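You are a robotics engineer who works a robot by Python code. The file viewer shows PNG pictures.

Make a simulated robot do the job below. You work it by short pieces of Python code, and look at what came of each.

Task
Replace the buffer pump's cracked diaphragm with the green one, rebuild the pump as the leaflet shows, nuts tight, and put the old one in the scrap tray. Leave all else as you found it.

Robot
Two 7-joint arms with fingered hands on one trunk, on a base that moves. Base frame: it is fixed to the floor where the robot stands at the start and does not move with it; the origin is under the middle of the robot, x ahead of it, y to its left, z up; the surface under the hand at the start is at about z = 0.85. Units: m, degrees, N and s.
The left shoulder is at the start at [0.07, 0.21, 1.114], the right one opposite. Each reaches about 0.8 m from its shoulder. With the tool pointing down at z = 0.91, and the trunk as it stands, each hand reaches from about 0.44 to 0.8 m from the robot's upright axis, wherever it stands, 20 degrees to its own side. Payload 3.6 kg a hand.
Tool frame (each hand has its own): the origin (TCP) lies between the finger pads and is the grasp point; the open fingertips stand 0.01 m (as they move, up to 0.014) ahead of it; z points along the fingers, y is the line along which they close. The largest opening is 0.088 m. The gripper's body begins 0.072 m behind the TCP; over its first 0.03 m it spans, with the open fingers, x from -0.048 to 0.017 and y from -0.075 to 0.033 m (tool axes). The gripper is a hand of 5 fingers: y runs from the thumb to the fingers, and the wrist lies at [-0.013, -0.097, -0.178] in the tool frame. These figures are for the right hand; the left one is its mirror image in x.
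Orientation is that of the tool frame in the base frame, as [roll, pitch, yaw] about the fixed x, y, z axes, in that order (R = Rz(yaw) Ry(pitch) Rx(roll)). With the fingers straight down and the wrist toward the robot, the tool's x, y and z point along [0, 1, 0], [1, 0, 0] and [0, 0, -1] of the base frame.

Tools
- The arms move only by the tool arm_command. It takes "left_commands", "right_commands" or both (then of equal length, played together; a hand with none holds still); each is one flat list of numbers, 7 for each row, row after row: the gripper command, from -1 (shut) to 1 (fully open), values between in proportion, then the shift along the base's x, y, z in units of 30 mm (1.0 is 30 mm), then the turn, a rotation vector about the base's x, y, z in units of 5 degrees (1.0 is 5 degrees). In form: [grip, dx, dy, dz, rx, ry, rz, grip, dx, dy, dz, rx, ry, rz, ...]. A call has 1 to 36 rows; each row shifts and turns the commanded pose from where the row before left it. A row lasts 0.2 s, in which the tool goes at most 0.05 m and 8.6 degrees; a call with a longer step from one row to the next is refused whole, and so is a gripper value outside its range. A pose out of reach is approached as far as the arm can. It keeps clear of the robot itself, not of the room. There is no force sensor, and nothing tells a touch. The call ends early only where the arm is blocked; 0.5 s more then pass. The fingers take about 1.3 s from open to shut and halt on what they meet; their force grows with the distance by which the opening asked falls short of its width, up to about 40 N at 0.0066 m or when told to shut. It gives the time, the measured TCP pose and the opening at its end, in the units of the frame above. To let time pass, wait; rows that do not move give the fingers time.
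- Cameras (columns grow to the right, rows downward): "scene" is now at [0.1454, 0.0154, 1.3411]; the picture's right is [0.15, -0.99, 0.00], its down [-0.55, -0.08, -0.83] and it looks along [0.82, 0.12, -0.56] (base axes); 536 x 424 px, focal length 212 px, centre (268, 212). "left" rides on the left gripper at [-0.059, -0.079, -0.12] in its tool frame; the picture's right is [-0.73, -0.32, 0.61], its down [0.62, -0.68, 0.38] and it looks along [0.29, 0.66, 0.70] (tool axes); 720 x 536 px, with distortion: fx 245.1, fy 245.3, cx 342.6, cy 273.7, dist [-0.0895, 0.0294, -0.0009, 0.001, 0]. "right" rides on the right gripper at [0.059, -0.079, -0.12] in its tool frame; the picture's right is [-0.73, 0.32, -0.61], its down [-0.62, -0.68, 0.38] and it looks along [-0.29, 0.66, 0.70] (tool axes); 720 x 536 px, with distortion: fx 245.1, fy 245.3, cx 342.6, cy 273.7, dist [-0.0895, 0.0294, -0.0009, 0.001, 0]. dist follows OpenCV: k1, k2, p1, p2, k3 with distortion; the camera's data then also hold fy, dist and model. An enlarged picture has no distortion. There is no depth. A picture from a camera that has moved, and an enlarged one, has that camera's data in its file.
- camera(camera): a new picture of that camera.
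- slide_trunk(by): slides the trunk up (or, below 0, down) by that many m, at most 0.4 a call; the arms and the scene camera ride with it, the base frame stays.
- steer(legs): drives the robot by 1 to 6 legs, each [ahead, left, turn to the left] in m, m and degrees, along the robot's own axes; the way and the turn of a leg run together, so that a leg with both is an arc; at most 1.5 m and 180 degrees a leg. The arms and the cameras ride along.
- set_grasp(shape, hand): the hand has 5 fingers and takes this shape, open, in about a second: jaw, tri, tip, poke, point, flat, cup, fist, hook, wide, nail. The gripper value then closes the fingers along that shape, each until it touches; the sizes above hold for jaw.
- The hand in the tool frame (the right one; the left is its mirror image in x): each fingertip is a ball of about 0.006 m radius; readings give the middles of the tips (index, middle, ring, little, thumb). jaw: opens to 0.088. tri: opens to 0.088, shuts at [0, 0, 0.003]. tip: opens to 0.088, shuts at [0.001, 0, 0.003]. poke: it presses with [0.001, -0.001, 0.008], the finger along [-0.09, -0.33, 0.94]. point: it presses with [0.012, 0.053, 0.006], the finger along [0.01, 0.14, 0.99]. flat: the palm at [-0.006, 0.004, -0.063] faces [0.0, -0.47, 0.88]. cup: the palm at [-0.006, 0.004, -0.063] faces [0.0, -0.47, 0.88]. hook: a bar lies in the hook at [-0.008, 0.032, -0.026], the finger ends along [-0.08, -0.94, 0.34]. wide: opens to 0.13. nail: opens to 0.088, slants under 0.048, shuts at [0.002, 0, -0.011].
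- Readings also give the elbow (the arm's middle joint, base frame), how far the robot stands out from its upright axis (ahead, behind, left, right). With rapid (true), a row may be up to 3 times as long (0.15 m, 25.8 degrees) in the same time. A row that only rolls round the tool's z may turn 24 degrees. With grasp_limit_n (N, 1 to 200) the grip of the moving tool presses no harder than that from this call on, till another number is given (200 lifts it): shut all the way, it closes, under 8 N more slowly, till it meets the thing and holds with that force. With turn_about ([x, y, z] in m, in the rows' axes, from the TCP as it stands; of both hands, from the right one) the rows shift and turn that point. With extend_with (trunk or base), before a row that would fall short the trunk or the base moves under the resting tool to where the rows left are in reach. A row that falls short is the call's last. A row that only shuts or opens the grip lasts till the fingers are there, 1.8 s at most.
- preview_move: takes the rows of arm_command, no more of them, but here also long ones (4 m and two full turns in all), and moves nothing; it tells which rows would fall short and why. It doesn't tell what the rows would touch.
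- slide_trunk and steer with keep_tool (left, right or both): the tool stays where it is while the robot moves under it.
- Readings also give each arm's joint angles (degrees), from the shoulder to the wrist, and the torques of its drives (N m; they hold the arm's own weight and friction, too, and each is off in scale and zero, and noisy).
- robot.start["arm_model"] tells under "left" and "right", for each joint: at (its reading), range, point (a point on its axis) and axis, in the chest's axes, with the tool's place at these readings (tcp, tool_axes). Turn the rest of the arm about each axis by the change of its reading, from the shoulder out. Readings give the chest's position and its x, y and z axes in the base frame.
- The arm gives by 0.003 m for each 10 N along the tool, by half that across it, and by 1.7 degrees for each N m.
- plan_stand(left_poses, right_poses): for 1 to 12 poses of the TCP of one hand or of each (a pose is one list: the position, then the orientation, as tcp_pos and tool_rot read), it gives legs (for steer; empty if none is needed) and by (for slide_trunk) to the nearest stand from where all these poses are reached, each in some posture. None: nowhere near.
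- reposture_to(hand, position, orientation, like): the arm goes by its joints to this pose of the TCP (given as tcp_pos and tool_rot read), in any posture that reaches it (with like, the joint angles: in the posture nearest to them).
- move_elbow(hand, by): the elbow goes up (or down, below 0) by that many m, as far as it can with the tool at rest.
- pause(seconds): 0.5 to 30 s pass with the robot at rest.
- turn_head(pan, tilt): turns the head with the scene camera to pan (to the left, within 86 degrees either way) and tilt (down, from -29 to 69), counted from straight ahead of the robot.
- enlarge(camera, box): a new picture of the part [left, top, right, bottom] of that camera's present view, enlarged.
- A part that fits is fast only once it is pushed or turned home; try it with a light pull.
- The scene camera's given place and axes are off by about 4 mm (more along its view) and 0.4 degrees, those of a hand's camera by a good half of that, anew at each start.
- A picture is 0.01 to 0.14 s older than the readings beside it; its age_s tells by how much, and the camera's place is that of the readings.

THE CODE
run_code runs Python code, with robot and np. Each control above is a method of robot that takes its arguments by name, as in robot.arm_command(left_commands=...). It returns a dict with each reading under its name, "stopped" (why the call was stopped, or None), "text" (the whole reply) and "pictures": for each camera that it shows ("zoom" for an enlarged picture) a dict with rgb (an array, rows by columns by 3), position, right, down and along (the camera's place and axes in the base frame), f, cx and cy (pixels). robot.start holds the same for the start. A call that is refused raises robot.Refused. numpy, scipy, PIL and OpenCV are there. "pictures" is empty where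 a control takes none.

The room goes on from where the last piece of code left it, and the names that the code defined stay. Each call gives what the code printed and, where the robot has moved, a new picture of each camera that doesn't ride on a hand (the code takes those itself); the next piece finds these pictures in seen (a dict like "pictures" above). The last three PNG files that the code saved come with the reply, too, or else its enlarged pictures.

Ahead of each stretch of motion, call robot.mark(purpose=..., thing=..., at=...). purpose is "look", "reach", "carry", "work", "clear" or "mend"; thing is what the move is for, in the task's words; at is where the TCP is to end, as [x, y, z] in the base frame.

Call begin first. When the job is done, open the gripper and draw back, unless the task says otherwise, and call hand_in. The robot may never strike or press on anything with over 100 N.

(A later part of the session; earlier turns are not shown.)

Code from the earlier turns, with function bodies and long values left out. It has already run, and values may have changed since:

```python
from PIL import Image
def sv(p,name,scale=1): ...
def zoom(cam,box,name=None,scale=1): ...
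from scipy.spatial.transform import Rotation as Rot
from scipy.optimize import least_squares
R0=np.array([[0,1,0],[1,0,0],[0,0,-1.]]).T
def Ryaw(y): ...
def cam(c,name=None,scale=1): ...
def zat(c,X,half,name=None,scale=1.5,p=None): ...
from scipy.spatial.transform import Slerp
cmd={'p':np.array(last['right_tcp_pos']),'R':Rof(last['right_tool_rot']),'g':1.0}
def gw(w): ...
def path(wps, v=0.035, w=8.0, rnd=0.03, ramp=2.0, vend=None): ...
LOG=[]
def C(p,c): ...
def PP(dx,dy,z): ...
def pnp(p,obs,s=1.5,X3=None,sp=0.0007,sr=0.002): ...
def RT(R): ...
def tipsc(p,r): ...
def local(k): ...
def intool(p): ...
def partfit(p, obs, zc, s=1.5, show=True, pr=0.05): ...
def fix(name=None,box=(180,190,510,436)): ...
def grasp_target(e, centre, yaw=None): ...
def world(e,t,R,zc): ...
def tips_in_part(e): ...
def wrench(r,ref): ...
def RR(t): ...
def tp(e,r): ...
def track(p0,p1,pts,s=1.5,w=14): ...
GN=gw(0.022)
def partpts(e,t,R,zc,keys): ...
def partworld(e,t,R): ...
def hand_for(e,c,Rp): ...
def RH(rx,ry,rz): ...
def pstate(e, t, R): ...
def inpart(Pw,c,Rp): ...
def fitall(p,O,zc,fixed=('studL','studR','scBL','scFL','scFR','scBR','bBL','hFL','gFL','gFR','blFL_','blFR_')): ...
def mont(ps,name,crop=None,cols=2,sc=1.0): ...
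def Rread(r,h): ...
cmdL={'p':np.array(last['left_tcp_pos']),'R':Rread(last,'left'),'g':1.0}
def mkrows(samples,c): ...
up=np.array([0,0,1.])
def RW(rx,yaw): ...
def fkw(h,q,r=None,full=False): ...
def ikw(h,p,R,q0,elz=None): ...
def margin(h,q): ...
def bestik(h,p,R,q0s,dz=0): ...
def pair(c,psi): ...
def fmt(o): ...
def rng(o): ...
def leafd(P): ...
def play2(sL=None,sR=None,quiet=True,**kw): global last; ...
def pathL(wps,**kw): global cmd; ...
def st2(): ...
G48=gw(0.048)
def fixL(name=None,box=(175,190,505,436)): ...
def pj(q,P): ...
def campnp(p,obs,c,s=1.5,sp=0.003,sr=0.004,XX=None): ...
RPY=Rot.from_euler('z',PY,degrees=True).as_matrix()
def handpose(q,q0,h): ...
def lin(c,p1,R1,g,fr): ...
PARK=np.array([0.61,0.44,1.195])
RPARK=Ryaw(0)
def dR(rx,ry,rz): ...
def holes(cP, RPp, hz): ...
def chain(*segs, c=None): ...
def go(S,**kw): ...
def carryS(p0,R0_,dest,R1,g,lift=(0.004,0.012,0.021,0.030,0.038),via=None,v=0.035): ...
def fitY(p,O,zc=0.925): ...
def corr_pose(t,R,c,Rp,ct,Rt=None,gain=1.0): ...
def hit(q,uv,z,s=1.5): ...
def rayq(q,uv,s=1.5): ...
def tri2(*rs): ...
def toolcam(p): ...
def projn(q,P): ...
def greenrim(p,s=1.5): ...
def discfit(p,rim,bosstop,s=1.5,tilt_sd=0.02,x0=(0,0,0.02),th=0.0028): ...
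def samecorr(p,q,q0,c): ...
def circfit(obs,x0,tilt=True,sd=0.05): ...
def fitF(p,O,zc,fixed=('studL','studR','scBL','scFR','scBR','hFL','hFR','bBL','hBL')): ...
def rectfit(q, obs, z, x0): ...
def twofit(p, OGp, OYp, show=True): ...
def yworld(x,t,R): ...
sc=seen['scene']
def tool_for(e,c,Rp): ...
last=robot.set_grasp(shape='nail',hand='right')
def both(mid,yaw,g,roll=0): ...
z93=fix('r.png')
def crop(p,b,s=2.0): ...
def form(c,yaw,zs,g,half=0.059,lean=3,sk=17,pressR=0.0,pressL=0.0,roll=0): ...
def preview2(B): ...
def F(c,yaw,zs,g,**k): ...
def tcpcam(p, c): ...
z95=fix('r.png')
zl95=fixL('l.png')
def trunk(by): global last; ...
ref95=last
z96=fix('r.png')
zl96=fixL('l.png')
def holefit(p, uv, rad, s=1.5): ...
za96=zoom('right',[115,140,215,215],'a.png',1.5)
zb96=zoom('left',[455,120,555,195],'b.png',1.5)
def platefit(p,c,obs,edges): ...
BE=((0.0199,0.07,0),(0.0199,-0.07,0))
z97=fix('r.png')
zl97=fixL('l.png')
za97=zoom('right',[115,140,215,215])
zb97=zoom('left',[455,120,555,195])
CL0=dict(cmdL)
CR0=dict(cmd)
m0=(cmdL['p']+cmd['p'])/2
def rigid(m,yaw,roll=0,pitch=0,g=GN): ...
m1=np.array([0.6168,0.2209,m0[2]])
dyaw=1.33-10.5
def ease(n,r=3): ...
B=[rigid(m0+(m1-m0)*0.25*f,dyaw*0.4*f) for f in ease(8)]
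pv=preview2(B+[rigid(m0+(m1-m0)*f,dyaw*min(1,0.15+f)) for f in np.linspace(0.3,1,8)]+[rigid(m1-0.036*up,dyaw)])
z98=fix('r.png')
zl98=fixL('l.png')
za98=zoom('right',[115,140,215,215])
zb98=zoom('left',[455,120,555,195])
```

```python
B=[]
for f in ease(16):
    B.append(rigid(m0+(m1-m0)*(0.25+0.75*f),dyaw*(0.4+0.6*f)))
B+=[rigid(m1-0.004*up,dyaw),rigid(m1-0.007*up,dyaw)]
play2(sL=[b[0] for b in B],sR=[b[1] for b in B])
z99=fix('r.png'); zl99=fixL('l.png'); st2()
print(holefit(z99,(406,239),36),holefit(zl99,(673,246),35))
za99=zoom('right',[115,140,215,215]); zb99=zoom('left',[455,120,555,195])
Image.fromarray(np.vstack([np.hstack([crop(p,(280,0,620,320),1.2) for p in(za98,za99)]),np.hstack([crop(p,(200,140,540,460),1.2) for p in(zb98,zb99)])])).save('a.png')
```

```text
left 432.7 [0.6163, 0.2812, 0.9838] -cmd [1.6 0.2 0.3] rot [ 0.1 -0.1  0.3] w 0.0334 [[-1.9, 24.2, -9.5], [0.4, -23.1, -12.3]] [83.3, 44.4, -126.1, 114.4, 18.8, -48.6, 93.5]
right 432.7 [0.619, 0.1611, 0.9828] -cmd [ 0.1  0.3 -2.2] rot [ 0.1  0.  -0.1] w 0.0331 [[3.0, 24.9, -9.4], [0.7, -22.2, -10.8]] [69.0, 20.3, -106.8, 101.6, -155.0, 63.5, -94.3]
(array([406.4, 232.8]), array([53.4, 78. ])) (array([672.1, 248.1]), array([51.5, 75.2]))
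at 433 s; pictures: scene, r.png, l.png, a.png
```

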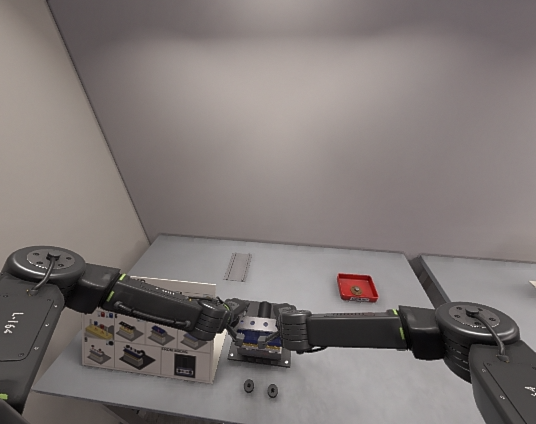

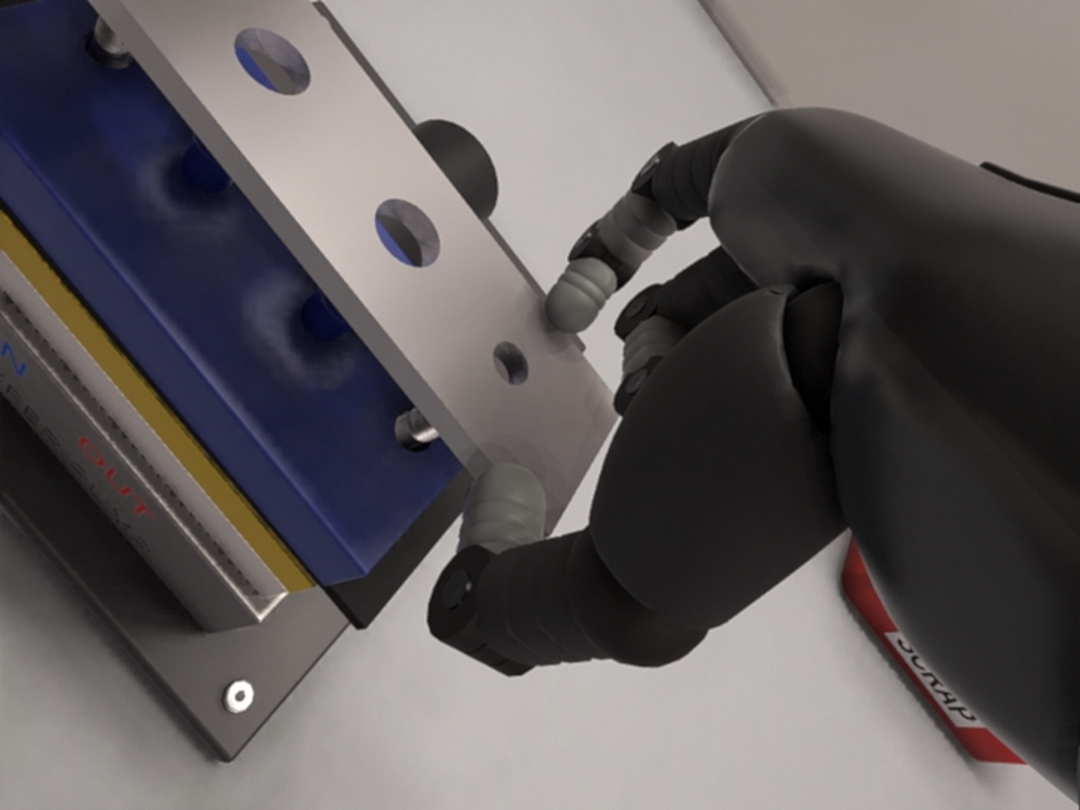

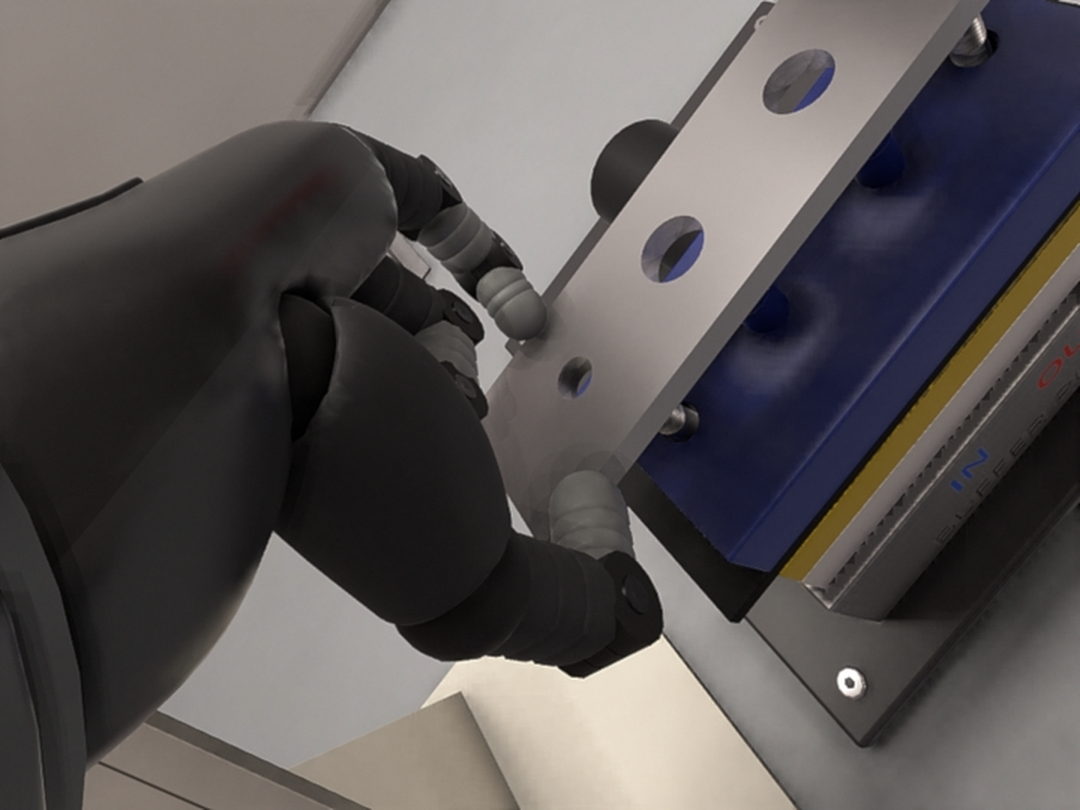

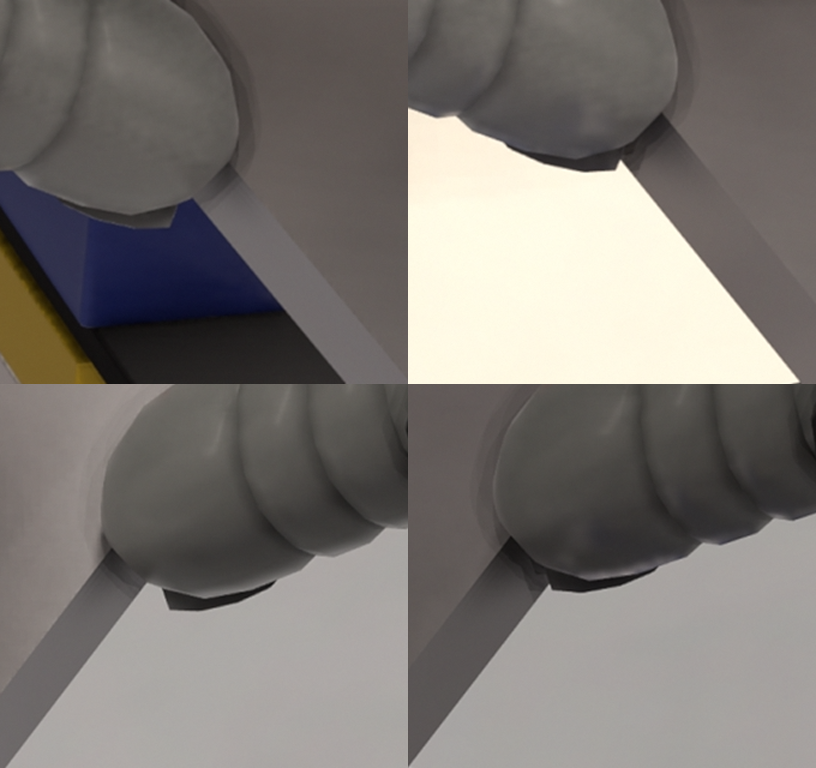

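```python
qr,t_,R_=pnp(z99,{'scFR':(238,696),'hFR':(258,623)})
ql,_=campnp(zl99,{'scFL':(851,682),'hFL':(829,609)},'left',sp=0.001,sr=0.002)
OR_=[((0,0.0198,0),(273,61)),((0,-0.0198,0),(407,233)),((0,-0.0518,0),(510,363))]; OL_=[((0,0.0518,0),(575,377)),((0,0.0198,0),(672,248)),((0,-0.0198,0),(799,81))]
def pf(sets):
    def f(x):
        Rp=Rot.from_rotvec(x[3:]).as_matrix(); out=[]
        for q,obs,edges in sets:
            for L,u in obs: out+=list(pj(q,x[:3]+Rp@np.array(L))*1.5-np.array(u))
            for (A,B_),u in edges:
                a=pj(q,x[:3]+Rp@np.array(A))*1.5;b=pj(q,x[:3]+Rp@np.array(B_))*1.5;d=(b-a)/np.linalg.norm(b-a);w=np.array(u)-a
                out.append(d[0]*w[1]-d[1]*w[0])
        return out
    s=least_squares(f,np.r_[0.617,0.221,0.99,0,0,0.02],x_scale=[1e-3]*3+[1e-2]*3); x=s.x; Rp=Rot.from_rotvec(x[3:]).as_matrix()
    c=x[:3]-Rp@np.array([0,0,0.00285]); print('rms',round(float(np.sqrt(np.mean(s.fun**2))),2),'deg',np.round(np.degrees(Rot.from_matrix(RPY.T@Rp).as_rotvec()),2)); holes(c,Rp,0.00285); return c,Rp
FB=((-0.0199,0.07,-0.0057),(-0.0199,-0.07,-0.0057))
sR_=(qr,OR_,[(BE,(311,0)),(BE,(520,274)),(FB,(92,0)),(FB,(462,462))]); sL_=(ql,OL_,[(BE,(778,0)),(BE,(570,277)),(FB,(990,0)),(FB,(637,462))])
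pf([sR_]); pf([sL_]); cP,RPp=pf([sR_,sL_])
print('barbs (seen before)',[inpart(hit(C(z93,'right'),u,0.9797),PP(0,0,0.9797),RPY)[0] for u in((265,177),(399,318))],'stud',inpart(hit(C(z93,'right'),(160,74),0.9763),PP(0,0,0.9763),RPY)[0])
```

```text
pnp rms px 0.5 corr [ 1.2179  0.2911  0.1981  0.4619 -1.7458  0.4445] tcp [0.6192 0.1606 0.9828] -cmd [ 0.274  -0.1176 -2.2377] rot [-0.022  -0.3374 -0.0186]
left corr mm [0.2 1.3 0.2] deg [ 0.08 -0.04  0.  ] res {'scFL': [-0.9, -0.2], 'hFL': [0.5, 0.4]}
rms 0.65 deg [0.95 7.59 1.12]
L top [2.3 1.6] bottom [1.6 1.6] z bottom 985.1
R top [4.2 1.6] bottom [3.5 1.7] z bottom 983.3
rms 0.62 deg [0.94 6.25 1.42]
L top [1.4 2.1] bottom [0.8 2.2] z bottom 985.8
R top [3.9 2.1] bottom [3.3 2.2] z bottom 984.0
rms 1.26 deg [0.95 6.7  1.28]
L top [2.1 1.8] bottom [1.5 1.9] z bottom 985.1
R top [4.4 1.8] bottom [3.7 1.9] z bottom 983.2
barbs (seen before) [array([-0.2, 17.7,  0. ]), array([ -0.2, -22.2,   0. ])] stud [ 0.7 50.2  0. ]
at 433 s; pictures: none, as the robot has not moved
```

```python
robot.mark(purpose='carry',thing='steel clamp plate',at=[0.616,0.159,0.970])
CL0=dict(cmdL); CR0=dict(cmd); m0=cP.copy()
m1=m0+np.array([-0.0027,-0.0019,0])
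B=[rigid(m0+(m1-m0)*f-d*up,-1.28*f,roll=-0.95*f) for f,d in((0.5,0.0003),(1,0.001),(1,0.003),(1,0.006),(1,0.0095),(1,0.013))]
play2(sL=[b[0] for b in B],sR=[b[1] for b in B])
z100=fix('r.png'); zl100=fixL('l.png'); st2()
```

```text
left 435.5 [0.613, 0.2783, 0.9687] -cmd [-0.3 -0.9 -0.8] rot [ 0.1 -0.1  0.1] w 0.0214 [[-1.8, 16.6, -9.8], [-1.0, -18.5, -11.2]] [80.4, 44.1, -125.4, 112.4, 15.9, -46.1, 93.9]
right 435.5 [0.6161, 0.1601, 0.9708] -cmd [ 1.2  1.2 -2.2] rot [ 0.3 -0.   0.1] w 0.0234 [[2.1, 17.4, -11.0], [1.2, -17.8, -11.9]] [67.6, 19.6, -107.5, 100.5, -156.3, 64.3, -93.1]
at 435 s; pictures: scene, r.png, l.png
```

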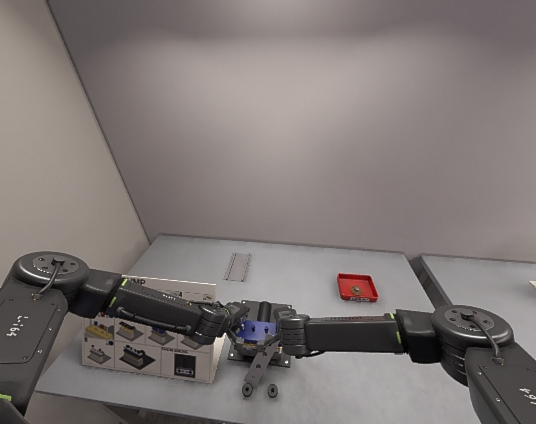

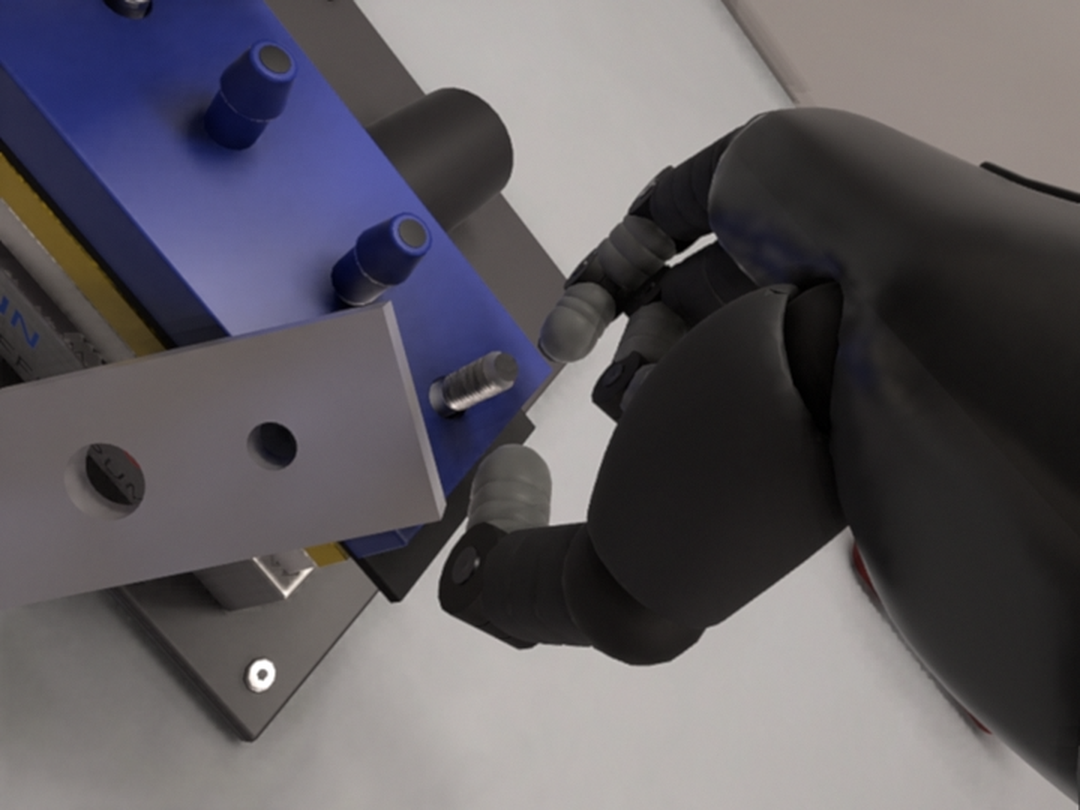

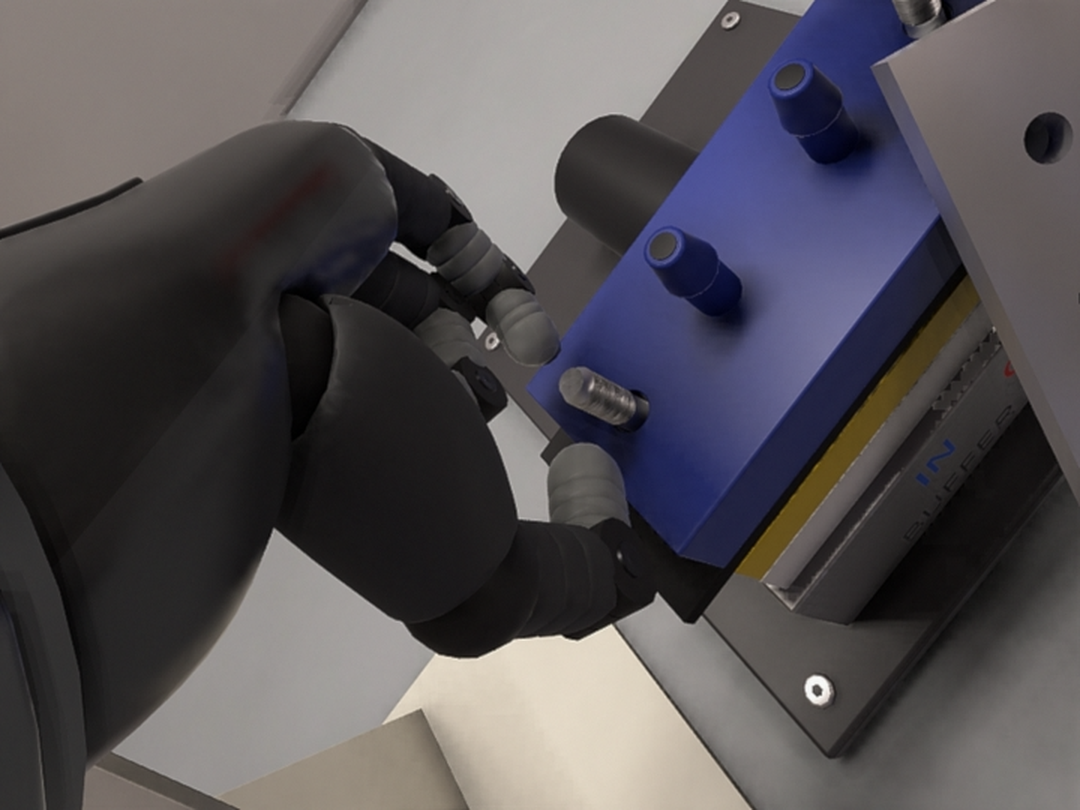

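```python
zs100=zoom('scene',[210,315,320,402],'s.png',2)
zr100=cam('right','r.png',1.5); zl100f=cam('left','l.png',1.5)
```

```text
at 435 s; pictures: s.png, r.png, l.png
```

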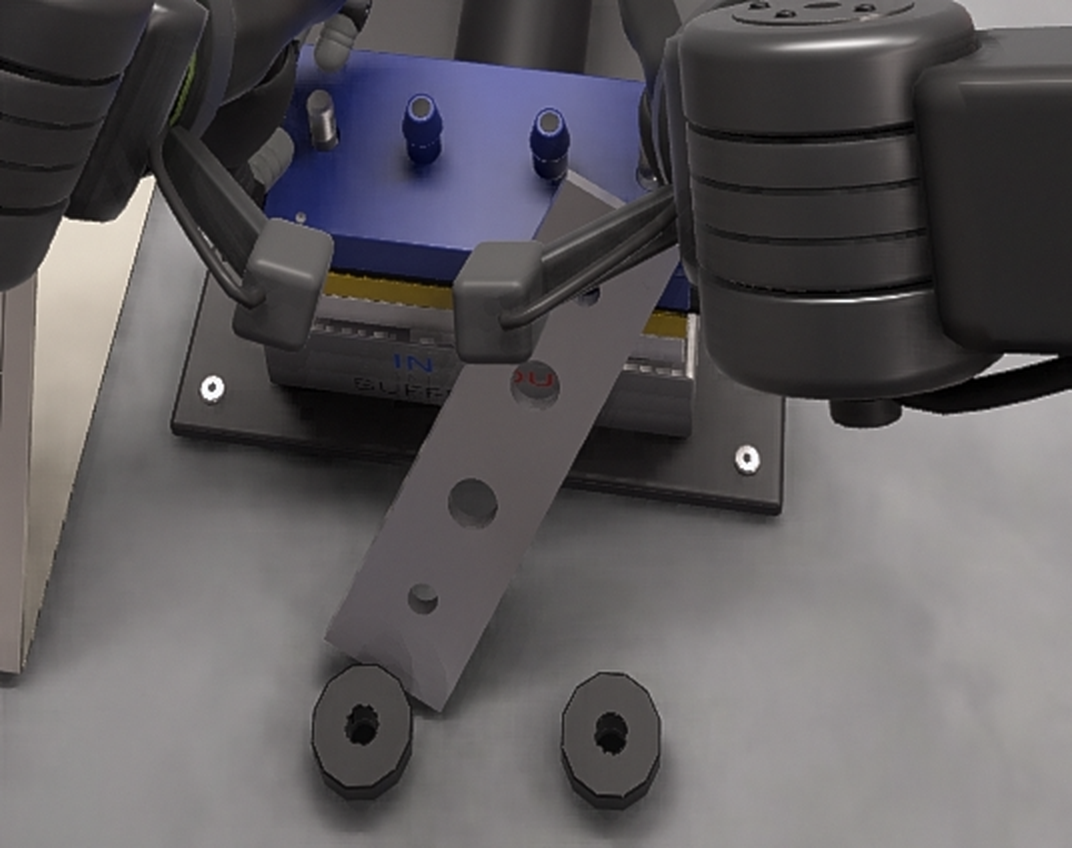

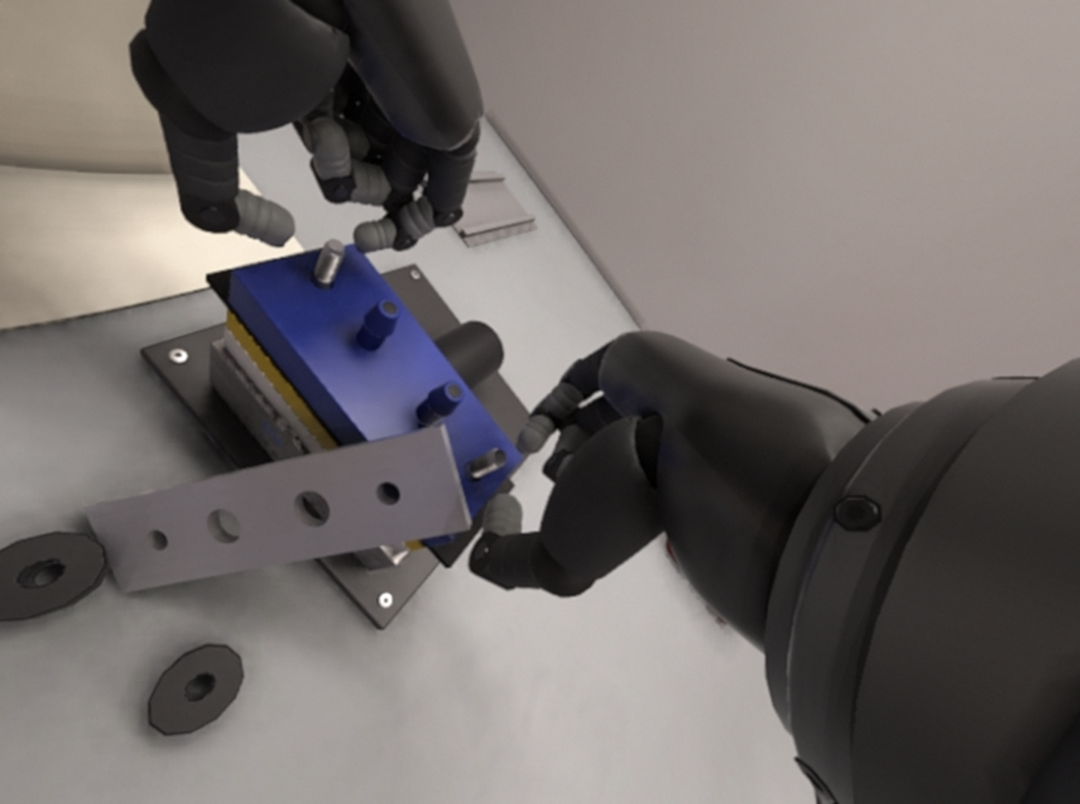

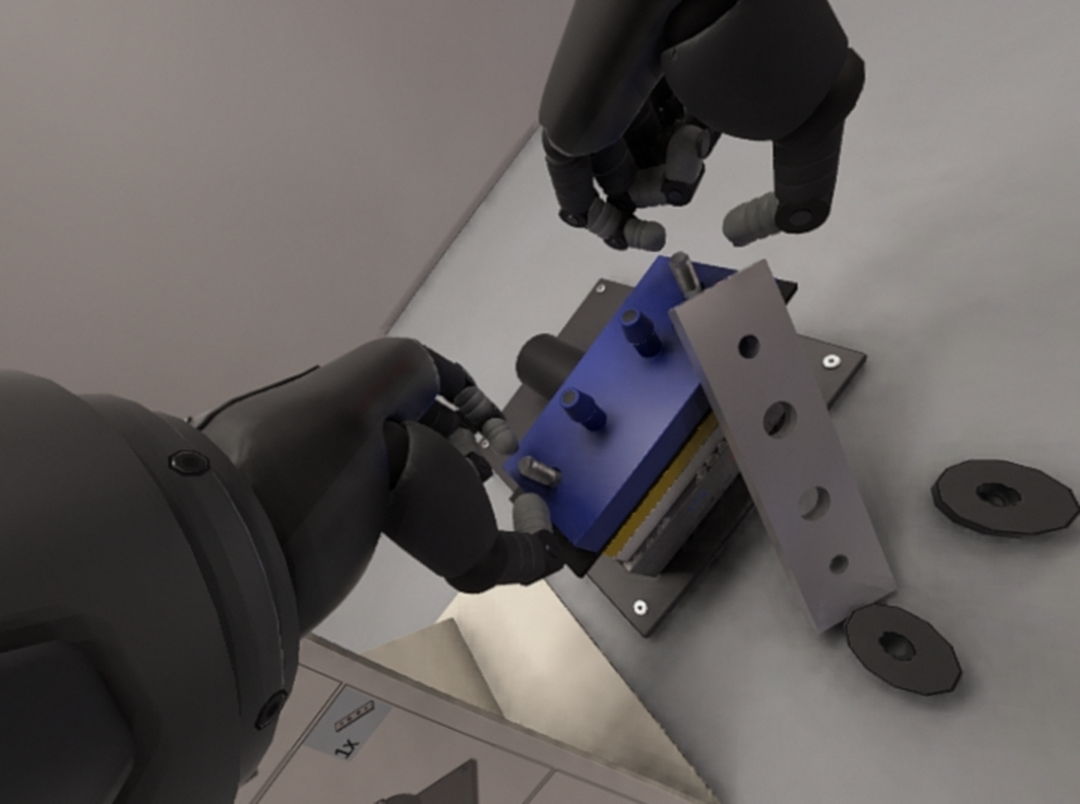

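```python
zrA=zoom('right',[30,250,350,430],'a.png',1.5); zlA=zoom('left',[400,160,680,470],'b.png',1.5)
print(np.asarray(zrA['rgb']).shape,np.asarray(zlA['rgb']).shape,np.asarray(zs100['rgb']).shape)
```

```text
(540, 720, 3) (540, 720, 3) (424, 536, 3)
at 435 s; pictures: a.png, b.png
```

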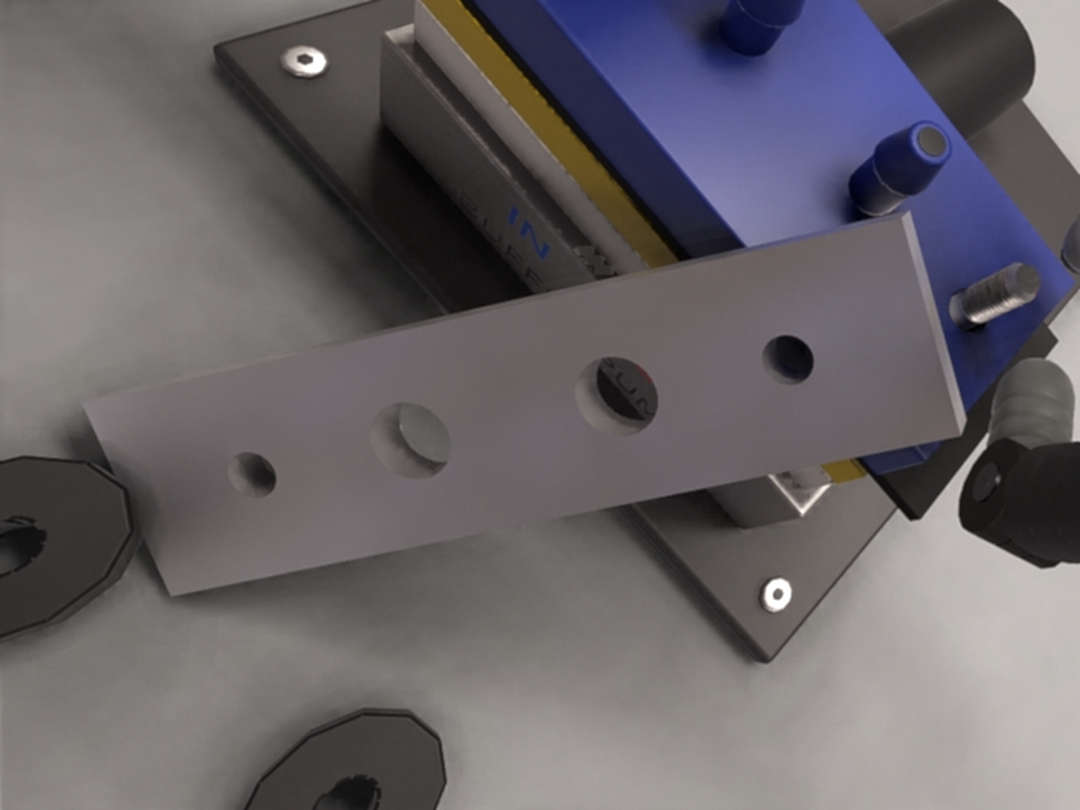

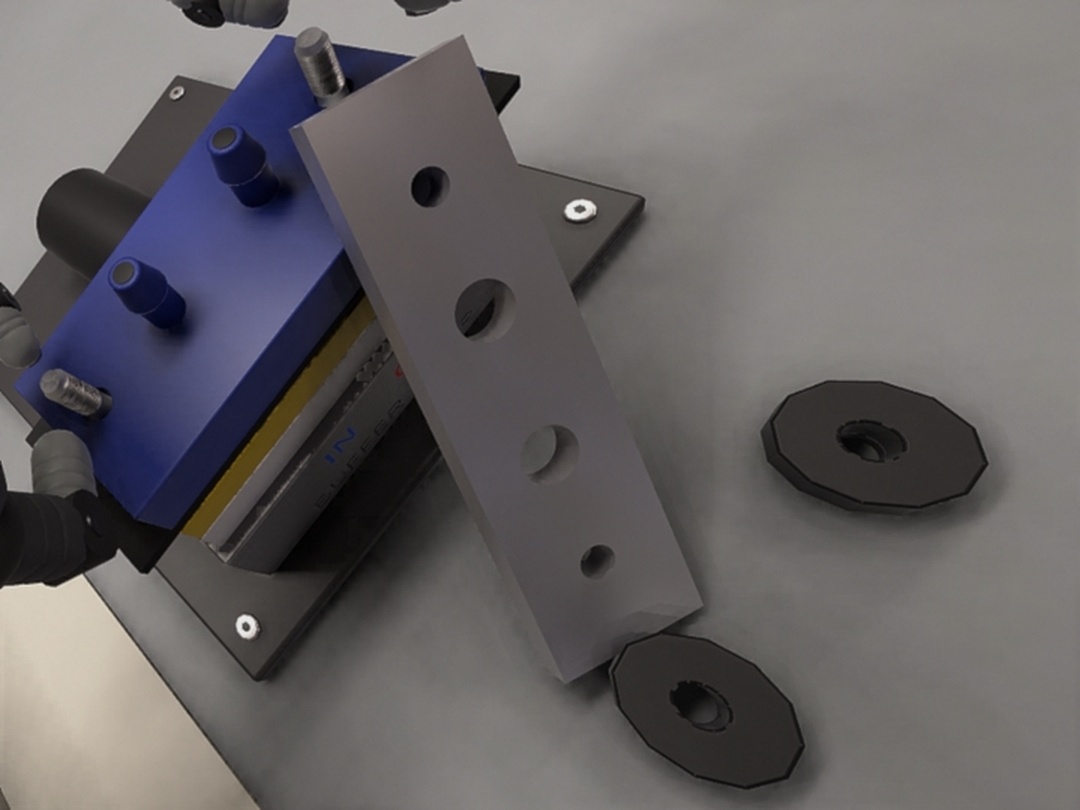

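```python
qr,_=campnp(zrA,{'scFL':(304,61),'scFR':(777,594),'studR':(1027,280),'barbR':(931,141),'hFL':(384,33),'hFR':(803,516)},'right',sp=0.002,sr=0.003)
ql,_=campnp(zlA,{'scFL':(247,626),'scFR':(580,210),'studR':(311,40),'studL':(50,383),'scBR':(177,92)},'left',sp=0.002,sr=0.003)
qs,_=campnp(zs100,{'scFL':(212,387),'scFR':(747,459),'barbL':(421,107),'barbR':(549,122)},'scene',s=2)
LP={'A':(0.0199,0.0775,0),'B':(-0.0199,0.0775,0),'C':(0.0199,-0.0775,0),'D':(-0.0199,-0.0775,0),'h1':(0,0.0518,0),'h2':(0,0.0198,0),'h3':(0,-0.0198,0),'h4':(0,-0.0518,0)}
uR={'A':(84,405),'B':(171,596),'C':(900,219),'D':(959,434),'h1':(251,474),'h2':(411,440),'h3':(616,396),'h4':(788,359)}
uL={'A':(568,683),'B':(703,605),'C':(301,123),'D':(463,35),'h1':(597,561),'h2':(550,453),'h3':(485,310),'h4':(431,187)}
uS={'A':(324,639),'B':(444,711),'h1':(422,598),'h2':(472,502),'h3':(535,384)}
def f(x):
    Rp=Rot.from_rotvec(x[3:]).as_matrix(); o=[]
    for q,U,s in((qr,uR,1.5),(ql,uL,1.5),(qs,uS,2)):
        for k,u in U.items(): o+=list(pj(q,x[:3]+Rp@np.array(LP[k]))*s-np.array(u))
    return o
R00=(Rot.from_euler('z',60,degrees=True)*Rot.from_euler('x',-52,degrees=True))
s=least_squares(f,np.r_[0.55,0.21,0.915,R00.as_rotvec()],x_scale=[1e-3]*3+[1e-2]*3); RS=Rot.from_rotvec(s.x[3:]).as_matrix(); cS=s.x[:3]-0.00285*RS[:,2]
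print('rms',np.sqrt(np.mean(s.fun**2)),'centre',cS,'rpy',Rot.from_matrix(RS).as_euler('xyz',degrees=True)); print(RS)
for k in 'ABCD': print(k,s.x[:3]+RS@np.array(LP[k]),s.x[:3]+RS@(np.array(LP[k])-[0,0,0.0057]))
print('NL',tri2(rayq(ql,(701,706)),rayq(qs,(361,724),2)),'NR',tri2(rayq(ql,(871,440)),rayq(qs,(611,733),2)))
print(last['text'])
```

```text
right corr mm [-0.4  1.2 -0.1] deg [-0.03 -0.08 -0.07] res {'scFL': [1.5, 0.3], 'scFR': [-0.0, -0.6], 'studR': [-0.0, 0.3], 'barbR': [0.8, -0.6], 'hFL': [-1.4, 0.2], 'hFR': [-0.9, 0.4]}
left corr mm [-0.9  2.3  1.2] deg [0.06 0.08 0.11] res {'scFL': [-0.4, 0.6], 'scFR': [0.3, 0.5], 'studR': [-1.1, -0.6], 'studL': [1.1, 0.0], 'scBR': [-0.1, -0.2]}
scene corr mm [0.9 0.2 1.2] deg [-0.06  0.09  0.12] res {'scFL': [0.4, 1.1], 'scFR': [-0.4, 0.1], 'barbL': [0.1, -0.7], 'barbR': [-0.1, -0.6]}
rms 1.562774530006656 centre [0.5547 0.2055 0.9175] rpy [-51.0762 -19.1966  76.7379]
[[ 0.2167 -0.5528 -0.8046]
 [ 0.9192  0.3931 -0.0226]
 [ 0.3288 -0.7347  0.5934]]
A [0.5139 0.2542 0.8688] [0.5185 0.2544 0.8654]
B [0.5053 0.2176 0.8557] [0.5098 0.2178 0.8524]
C [0.5996 0.1933 0.9827] [0.6042 0.1934 0.9793]
D [0.591  0.1567 0.9696] [0.5955 0.1568 0.9662]
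NL (array([0.4961, 0.2388, 0.8673]), [0.19, 0.19]) NR (array([0.5042, 0.1668, 0.8671]), [0.16, 0.16])
time: 435.5
left_tcp_pos: [0.613, 0.2783, 0.9687]
left_tool_rot: [179.7, 0.8, 72.9]
left_grip_width: 0.0214
left_shape: nail
left_fingertips: [[-0.0018, 0.0166, -0.0098], [0.007, -0.0037, -0.0401], [0.0215, -0.0064, -0.047], [0.0304, -0.0073, -0.0515], [-0.001, -0.0185, -0.0112]]
left_joint angles: [80.4, 44.1, -125.4, 112.4, 15.9, -46.1, 93.9]
left_joint torques: [11.22, -0.2, 4.97, -0.03, -0.52, -0.32, 0.01]
left_elbow: [0.4519, 0.5454, 1.322]
right_tcp_pos: [0.6161, 0.1601, 0.9708]
right_tool_rot: [-179.8, 0.6, 106.9]
right_grip_width: 0.0234
right_shape: nail
right_fingertips: [[0.0021, 0.0174, -0.011], [-0.0064, -0.0027, -0.0398], [-0.0212, -0.0064, -0.0473], [-0.0296, -0.0072, -0.0519], [0.0012, -0.0178, -0.0119]]
right_joint angles: [67.6, 19.6, -107.5, 100.5, -156.3, 64.3, -93.1]
right_joint torques: [12.31, -0.05, 4.69, 2.13, -0.5, 0.06, -0.02]
right_elbow: [0.4901, -0.1498, 1.2597]
left joints allow a turn about the tool's z of: [50.0, -110.0]
right joints allow a turn about the tool's z of: [100.0, -60.0]
trunk travel left (down, up): [-0.916, 0.024]
robot x, y, heading: [0.1523, 0.1399, -0.5]
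stands out: [0.517, 0.267, 0.483, 0.35]
chest position: [0.1526, 0.1396, 1.3805]
chest axes: [[1.0, -0.0061, -0.0029], [0.0061, 1.0, -0.0006], [0.003, 0.0006, 1.0]]
head pan, tilt: [8.5, 33.7]
at 435 s; pictures: none, as the robot has not moved
```

```python
nS=RS[:,2]; RG=RS@R0
pG=cS-(0.00435-0.003)*nS
hov=pG+0.055*nS
Rmid=Slerp([0,1],Rot.from_matrix([cmd['R'],RG]))
G55=gw(0.056)
sR=path([(np.array([0.614,0.16,1.025]),Rmid(0.05).as_matrix(),GN),(np.array([0.53,0.185,1.02]),Rmid(0.65).as_matrix(),G48),(hov,RG,G48)],v=0.03,w=7.5,rnd=0.03)
sL=pathL([(np.array([0.613,0.285,1.03]),cmdL['R'],G48),(np.array([0.61,0.36,1.17]),Ryaw(-8),G48),(PARK,RPARK,G48)],v=0.035,rnd=0.04)
print(len(sR),len(sL))
n=max(len(sR),len(sL)); a=sR+[sR[-1]]*(n-len(sR)); b=sL+[sL[-1]]*(n-len(sL))
ex=[(pG+0.025*nS,RG,G55),(pG,RG,G55)]
Rm2=Slerp([0,1],Rot.from_matrix([RG,RH(0,0,0)]))
ex+=[(pG+np.array([-0.01,0,0.11])*f+np.array([0.07,0.015,0])*f**3,Rm2(f).as_matrix(),G55) for f in np.linspace(0.08,1,13)]+[(PP(0,0,0.995),RH(0,0,0),G55),(PP(0,0,0.966),RH(0,0,0),G55)]
print(robot.preview_move(left_commands=mkrows(b+[b[-1]]*len(ex),cmdL),right_commands=mkrows(a+ex,cmd))['text'])
for s_,l_ in zip(a,b): print(np.round(s_[0],3),np.round(l_[0],3))
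```

```text
13 11
right hand would fall short: row 7, 8, 9, 10, 11, 12, 13, 14, 15 (row 7: joint 3, 5 at its end (1 is at the shoulder); short by 0.01 m and 5.0 degrees; the last pose is in reach with the trunk moved by -0.1 m; with extend_with the robot looks for a place from which the rows are in reach)
left fingertips at the last pose, as now bent (base frame): [[0.627, 0.437, 1.204], [0.606, 0.446, 1.234], [0.604, 0.46, 1.241], [0.603, 0.469, 1.246], [0.592, 0.438, 1.205]]
right fingertips at the last pose, as now bent (base frame): [[0.634, 0.223, 0.974], [0.615, 0.214, 1.003], [0.612, 0.2, 1.01], [0.611, 0.191, 1.015], [0.599, 0.222, 0.975]]
[0.615 0.159 0.98 ] [0.613 0.28  0.978]
[0.614 0.16  1.003] [0.613 0.282 1.003]
[0.609 0.161 1.021] [0.613 0.29  1.035]
[0.596 0.165 1.024] [0.612 0.304 1.066]
[0.582 0.17  1.023] [0.612 0.32  1.095]
[0.567 0.174 1.022] [0.611 0.336 1.125]
[0.553 0.178 1.021] [0.61  0.353 1.153]
[0.539 0.183 1.02 ] [0.61  0.377 1.173]
[0.529 0.187 1.01 ] [0.61  0.408 1.185]
[0.522 0.193 0.991] [0.61  0.432 1.192]
[0.517 0.199 0.97 ] [0.61  0.44  1.195]
[0.513 0.203 0.955] [0.61  0.44  1.195]
[0.512 0.204 0.949] [0.61  0.44  1.195]
at 435 s; pictures: scene
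```

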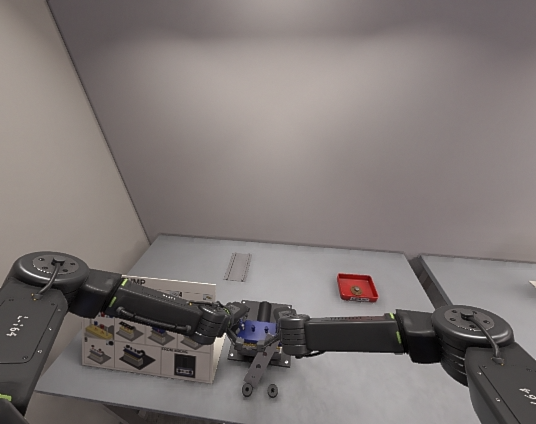

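```python
AM=robot.start['arm_model']
def chestT(r,dz=0): return np.array(r['chest position'])+[0,0,dz],np.array(r['chest axes']).T
def fkw(h,q,dz=0,full=False):
    m=AM[h]; pts=[np.array(p) for p in m['point']]; ax=[np.array(a) for a in m['axis']]
    Rr=np.eye(3); t=np.zeros(3); P=[];A=[]
    for i in range(7):
        p=Rr@pts[i]+t; a=Rr@ax[i]; P.append(p);A.append(a)
        D=Rot.from_rotvec(a*np.radians(q[i]-m['at'][i])).as_matrix(); Rr=D@Rr; t=D@(t-p)+p
    c,Rc=chestT(last,dz)
    T_=c+Rc@(Rr@np.array(m['tcp'])+t); R=Rc@Rr@np.array(m['tool_axes']).T
    return (T_,R,[c+Rc@p for p in P]) if full else (T_,R)
for h in('left','right'):
    T_,R=fkw(h,last[h+'_joint angles']); print(T_,last[h+'_tcp_pos'],np.degrees(Rot.from_matrix(R@Rread(last,h).T).magnitude()))
def ik(h,p,R,q0,dz=0,wq=0.0):
    lo,hi=np.array(AM[h]['range']).T
    def f(q):
        T_,R_=fkw(h,q,dz); m=(q-(lo+hi)/2)/((hi-lo)/2)
        return np.r_[(T_-p)*1000,np.degrees(Rot.from_matrix(R_@R.T).as_rotvec())*3,0.6*m**6,wq*(q-q0)]
    s=least_squares(f,np.clip(q0,lo+0.1,hi-0.1),bounds=(lo,hi),max_nfev=120); return s.x,np.linalg.norm(s.fun[:6])
opts={'R':('right',RG),'L_thumbright':('left',RG),'L_thumbleft':('left',RS@Rot.from_euler('z',180,degrees=True).as_matrix()@R0),'R_thumbleft':('right',RS@Rot.from_euler('z',180,degrees=True).as_matrix()@R0)}
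print(AM['left']['range'])
for nm,(h,R) in opts.items():
    for dz in(0,-0.07,-0.145,-0.22):
        q,e=ik(h,pG,R,np.array(last[h+'_joint angles'],float),dz)
        print(nm,dz,np.round(q),round(e,2),'elbow',np.round(fkw(h,q,dz,True)[2][3],2))
```

```text
[0.6118 0.2771 0.9708] [0.613, 0.2783, 0.9687] 0.1648433775990952
[0.6134 0.1578 0.9727] [0.6161, 0.1601, 0.9708] 0.14443843380085444
[[-66.0, 170.0], [-23.0, 147.0], [-147.0, 147.0], [2.0, 144.0], [-164.0, 164.0], [-81.0, 81.0], [-172.0, 172.0]]
R 0 [  79.  -20. -147.   94. -164.   76.  -96.] 79.8 elbow [0.49 0.04 1.3 ]
R -0.07 [  93.  -22. -147.  108. -164.   81.  -87.] 60.55 elbow [0.5  0.06 1.3 ]
R -0.145 [ 108.  -23. -146.  120. -164.   81.  -78.] 42.03 elbow [0.49 0.06 1.3 ]
R -0.22 [ 123.  -23. -142.  130. -164.   81.  -71.] 25.4 elbow [0.46 0.06 1.29]
L_thumbright 0 [-16. -10. -32.  82. -96. -68. 150.] 0.0 elbow [0.16 0.28 1.09]
L_thumbright -0.07 [-20. -11. -34.  99. -93. -68. 136.] 0.0 elbow [0.14 0.28 1.02]
L_thumbright -0.145 [-22. -13. -37. 113. -91. -69. 121.] 0.0 elbow [0.13 0.26 0.95]
L_thumbright -0.22 [-20. -16. -41. 123. -90. -72. 106.] 0.0 elbow [0.14 0.24 0.88]
L_thumbleft 0 [ 37.  44. -92. 110.  -5. -34. -23.] 0.01 elbow [0.37 0.54 1.19]
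L_thumbleft -0.07 [ 40.  49. -88. 123.   6. -42. -30.] 0.0 elbow [0.37 0.56 1.14]
L_thumbleft -0.145 [ 50.  52. -88. 134.  16. -51. -31.] 0.0 elbow [0.39 0.57 1.1 ]
L_thumbleft -0.22 [ 71.  53. -95. 143.  28. -56. -25.] 0.01 elbow [0.42 0.58 1.09]
R_thumbleft 0 [  72.  -23. -141.   74. -118.   81.   64.] 27.77 elbow [0.47 0.06 1.27]
R_thumbleft -0.07 [  87.  -23. -137.   88. -108.   81.   68.] 29.85 elbow [0.49 0.06 1.27]
R_thumbleft -0.145 [ 102.  -23. -131.   98.  -98.   81.   68.] 27.45 elbow [0.49 0.07 1.27]
R_thumbleft -0.22 [ 117.  -23. -125.  103.  -87.   81.   65.] 21.01 elbow [0.47 0.07 1.27]
at 435 s; pictures: none, as the robot has not moved
```

```python
sn=seen['scene']; qa=C(sc,'scene'); qb=C(sn,'scene')
LT,_=tri2(rayq(qa,(209,247),1),rayq(qb,(215.5,284.5),1)); LB=hit(qa,(204.5,361),0.853,1); LTL,_=tri2(rayq(qa,(54.5,236),1),rayq(qb,(81,273),1))
print('leaflet top right',LT,'bottom right',LB,'top left',LTL)
RG=RS@Rot.from_euler('z',180,degrees=True).as_matrix()@R0
pG=cS-(0.00435-0.003)*nS; hov=pG+0.05*nS
Rmid=Slerp([0,1],Rot.from_matrix([cmdL['R'],RG])); print('turn',np.degrees(Rot.from_matrix(RG@cmdL['R'].T).magnitude()))
sL=pathL([(np.array([0.611,0.275,1.015]),Rmid(0.06).as_matrix(),G48),(np.array([0.535,0.235,1.015]),Rmid(0.65).as_matrix(),G48),(hov,RG,G48)],v=0.03,w=7.3,rnd=0.03)
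pW=np.array([0.57,0.04,1.03]); RW=Ryaw(15)
sR=path([(np.array([0.615,0.155,1.02]),cmd['R'],G48),(pW,RW,G48)],v=0.03,rnd=0.03)
def boxd(P,c,R,h): d=np.abs((P-c)@R)-h; return np.linalg.norm(np.maximum(d,0),axis=-1)
HP=np.array([[0,0.05,0.002],[-0.007,0.05,0.002],[0.008,0.05,0.002],[0,-0.05,0.002],[0,0.05,-0.02],[0,-0.05,-0.02],[0,0.03,-0.01],[0,-0.03,-0.01],[0.03,0,-0.052],[0.04,0.03,-0.05],[0,-0.065,-0.07],[0,-0.075,-0.1],[-0.059,-0.079,-0.12],[0.013,-0.097,-0.178]])
def clr(p,R):
    P=p+HP@R.T
    dl=min(np.min(np.linalg.norm(P[:,None]-(LB+(LT-LB)*np.linspace(0,1,20)[:,None])[None],axis=2)),1)
    return np.round([boxd(P,cS,RS,np.array([0.0199,0.0775,0.00285])).min()*1000,boxd(P,PP(0,0,0.904),RPY,np.array([0.0336,0.079,0.052])).min()*1000,boxd(P,PP(0,0,0.967),RPY,np.array([0.007,0.056,0.013])).min()*1000,dl*1000])
for s_ in sL: print(np.round(s_[0],3),clr(s_[0],s_[1]))
n=max(len(sR),len(sL)); a=sR+[sR[-1]]*(n-len(sR))
Rm2=Slerp([0,1],Rot.from_matrix([RG,RH(0,0,0)]))
ex=[(pG+0.025*nS,RG,G55),(pG,RG,G55)]+[(pG+np.array([-0.01,0,0.11])*f+np.array([0.07,0.015,0])*f**3,Rm2(f).as_matrix(),G55) for f in np.linspace(0.07,1,14)]+[(PP(0,0,0.995),RH(0,0,0),G55),(PP(0,0,0.966),RH(0,0,0),G55)]
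print(robot.preview_move(left_commands=mkrows(sL+ex,cmdL),right_commands=mkrows(a+[a[-1]]*len(ex),cmd))['text'][:600])
```

```text
leaflet top right [0.6525 0.3503 1.108 ] bottom right [0.5018 0.3451 0.853 ] top left [0.6344 0.7652 1.1111]
turn 106.49305941301
[0.613 0.279 0.977] [83. 21. 20. 44.]
[0.612 0.277 0.998] [81. 41. 33. 45.]
[0.607 0.273 1.014] [77. 57. 42. 53.]
[0.599 0.269 1.015] [66. 59. 38. 63.]
[0.591 0.264 1.015] [55. 59. 35. 65.]
[0.582 0.26  1.015] [45. 58. 34. 68.]
[0.574 0.256 1.015] [37. 58. 34. 71.]
[0.566 0.251 1.015] [34. 57. 38. 75.]
[0.557 0.247 1.015] [37. 56. 44. 79.]
[0.549 0.242 1.015] [42. 57. 50. 83.]
[0.541 0.238 1.014] [49. 60. 59. 88.]
[0.534 0.233 1.009] [53. 61. 65. 90.]
[0.53  0.227 0.998] [53. 56. 69. 90.]
[0.526 0.222 0.985] [51. 55. 76. 91.]
[0.523 0.216 0.972] [49. 58. 82. 93.]
[0.519 0.21  0.959] [50. 57. 81. 97.]
[0.516 0.206 0.95 ] [ 52.  55.  81. 101.]
[0.516 0.204 0.946] [ 53.  55.  81. 102.]
every row is in reach
left fingertips at the last pose, as now bent (base frame): [[0.634, 0.219, 0.975], [0.613, 0.227, 1.005], [0.61, 0.241, 1.012], [0.609, 0.25, 1.017], [0.599, 0.219, 0.976]]
right fingertips at the last pose, as now bent (base frame): [[0.587, 0.046, 1.039], [0.57, 0.032, 1.068], [0.57, 0.018, 1.075], [0.572, 0.009, 1.08], [0.553, 0.036, 1.04]]
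at 435 s; pictures: scene
```

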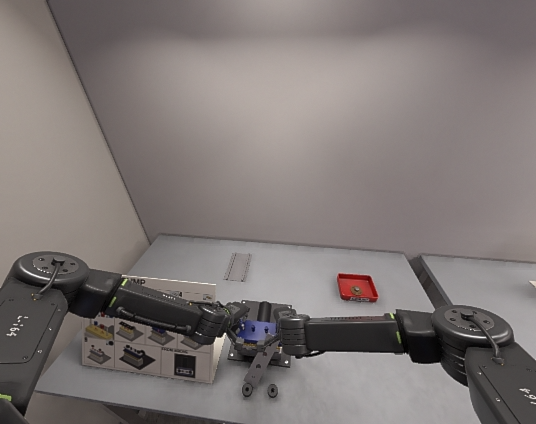

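```python
robot.mark(purpose='mend',thing='steel clamp plate',at=[float(v) for v in np.round(pG,3)])
play2(sL=sL,sR=sR)
last=robot.set_grasp(shape='tri',hand='left'); LOG.append(last); cmdL['g']=1.0
zl101=fixL('l.png'); z101=zat('right',cS+0.02*nS,110,'r.png'); st2(); print(np.round(np.array(last['left_fingertips'])*1000,1).tolist())
```

```text
left 440.4 [0.516, 0.2024, 0.9455] -cmd [ 0.4 -2.  -0.9] rot [-0.3 -0.1 -0.1] w 0.0793 [[-6.6, 49.2, 1.7], [-0.8, -50.4, 0.8]] [62.9, 40.0, -126.7, 121.3, -20.1, -47.6, 9.9]
right 440.4 [0.5715, 0.0384, 1.028] -cmd [ 1.5 -1.6 -2. ] rot [ 0.2 -0.   0.3] w 0.0479 [[0.1, 29.0, -11.0], [0.1, -31.6, -11.1]] [73.3, 45.4, -109.1, 126.5, -158.0, 65.8, -93.9]
[[-6.6, 49.2, 1.7], [7.7, 46.0, 4.0], [21.5, -6.4, -47.0], [30.4, -7.3, -51.5], [-0.8, -50.4, 0.8]]
at 441 s; pictures: scene, l.png, r.png
```

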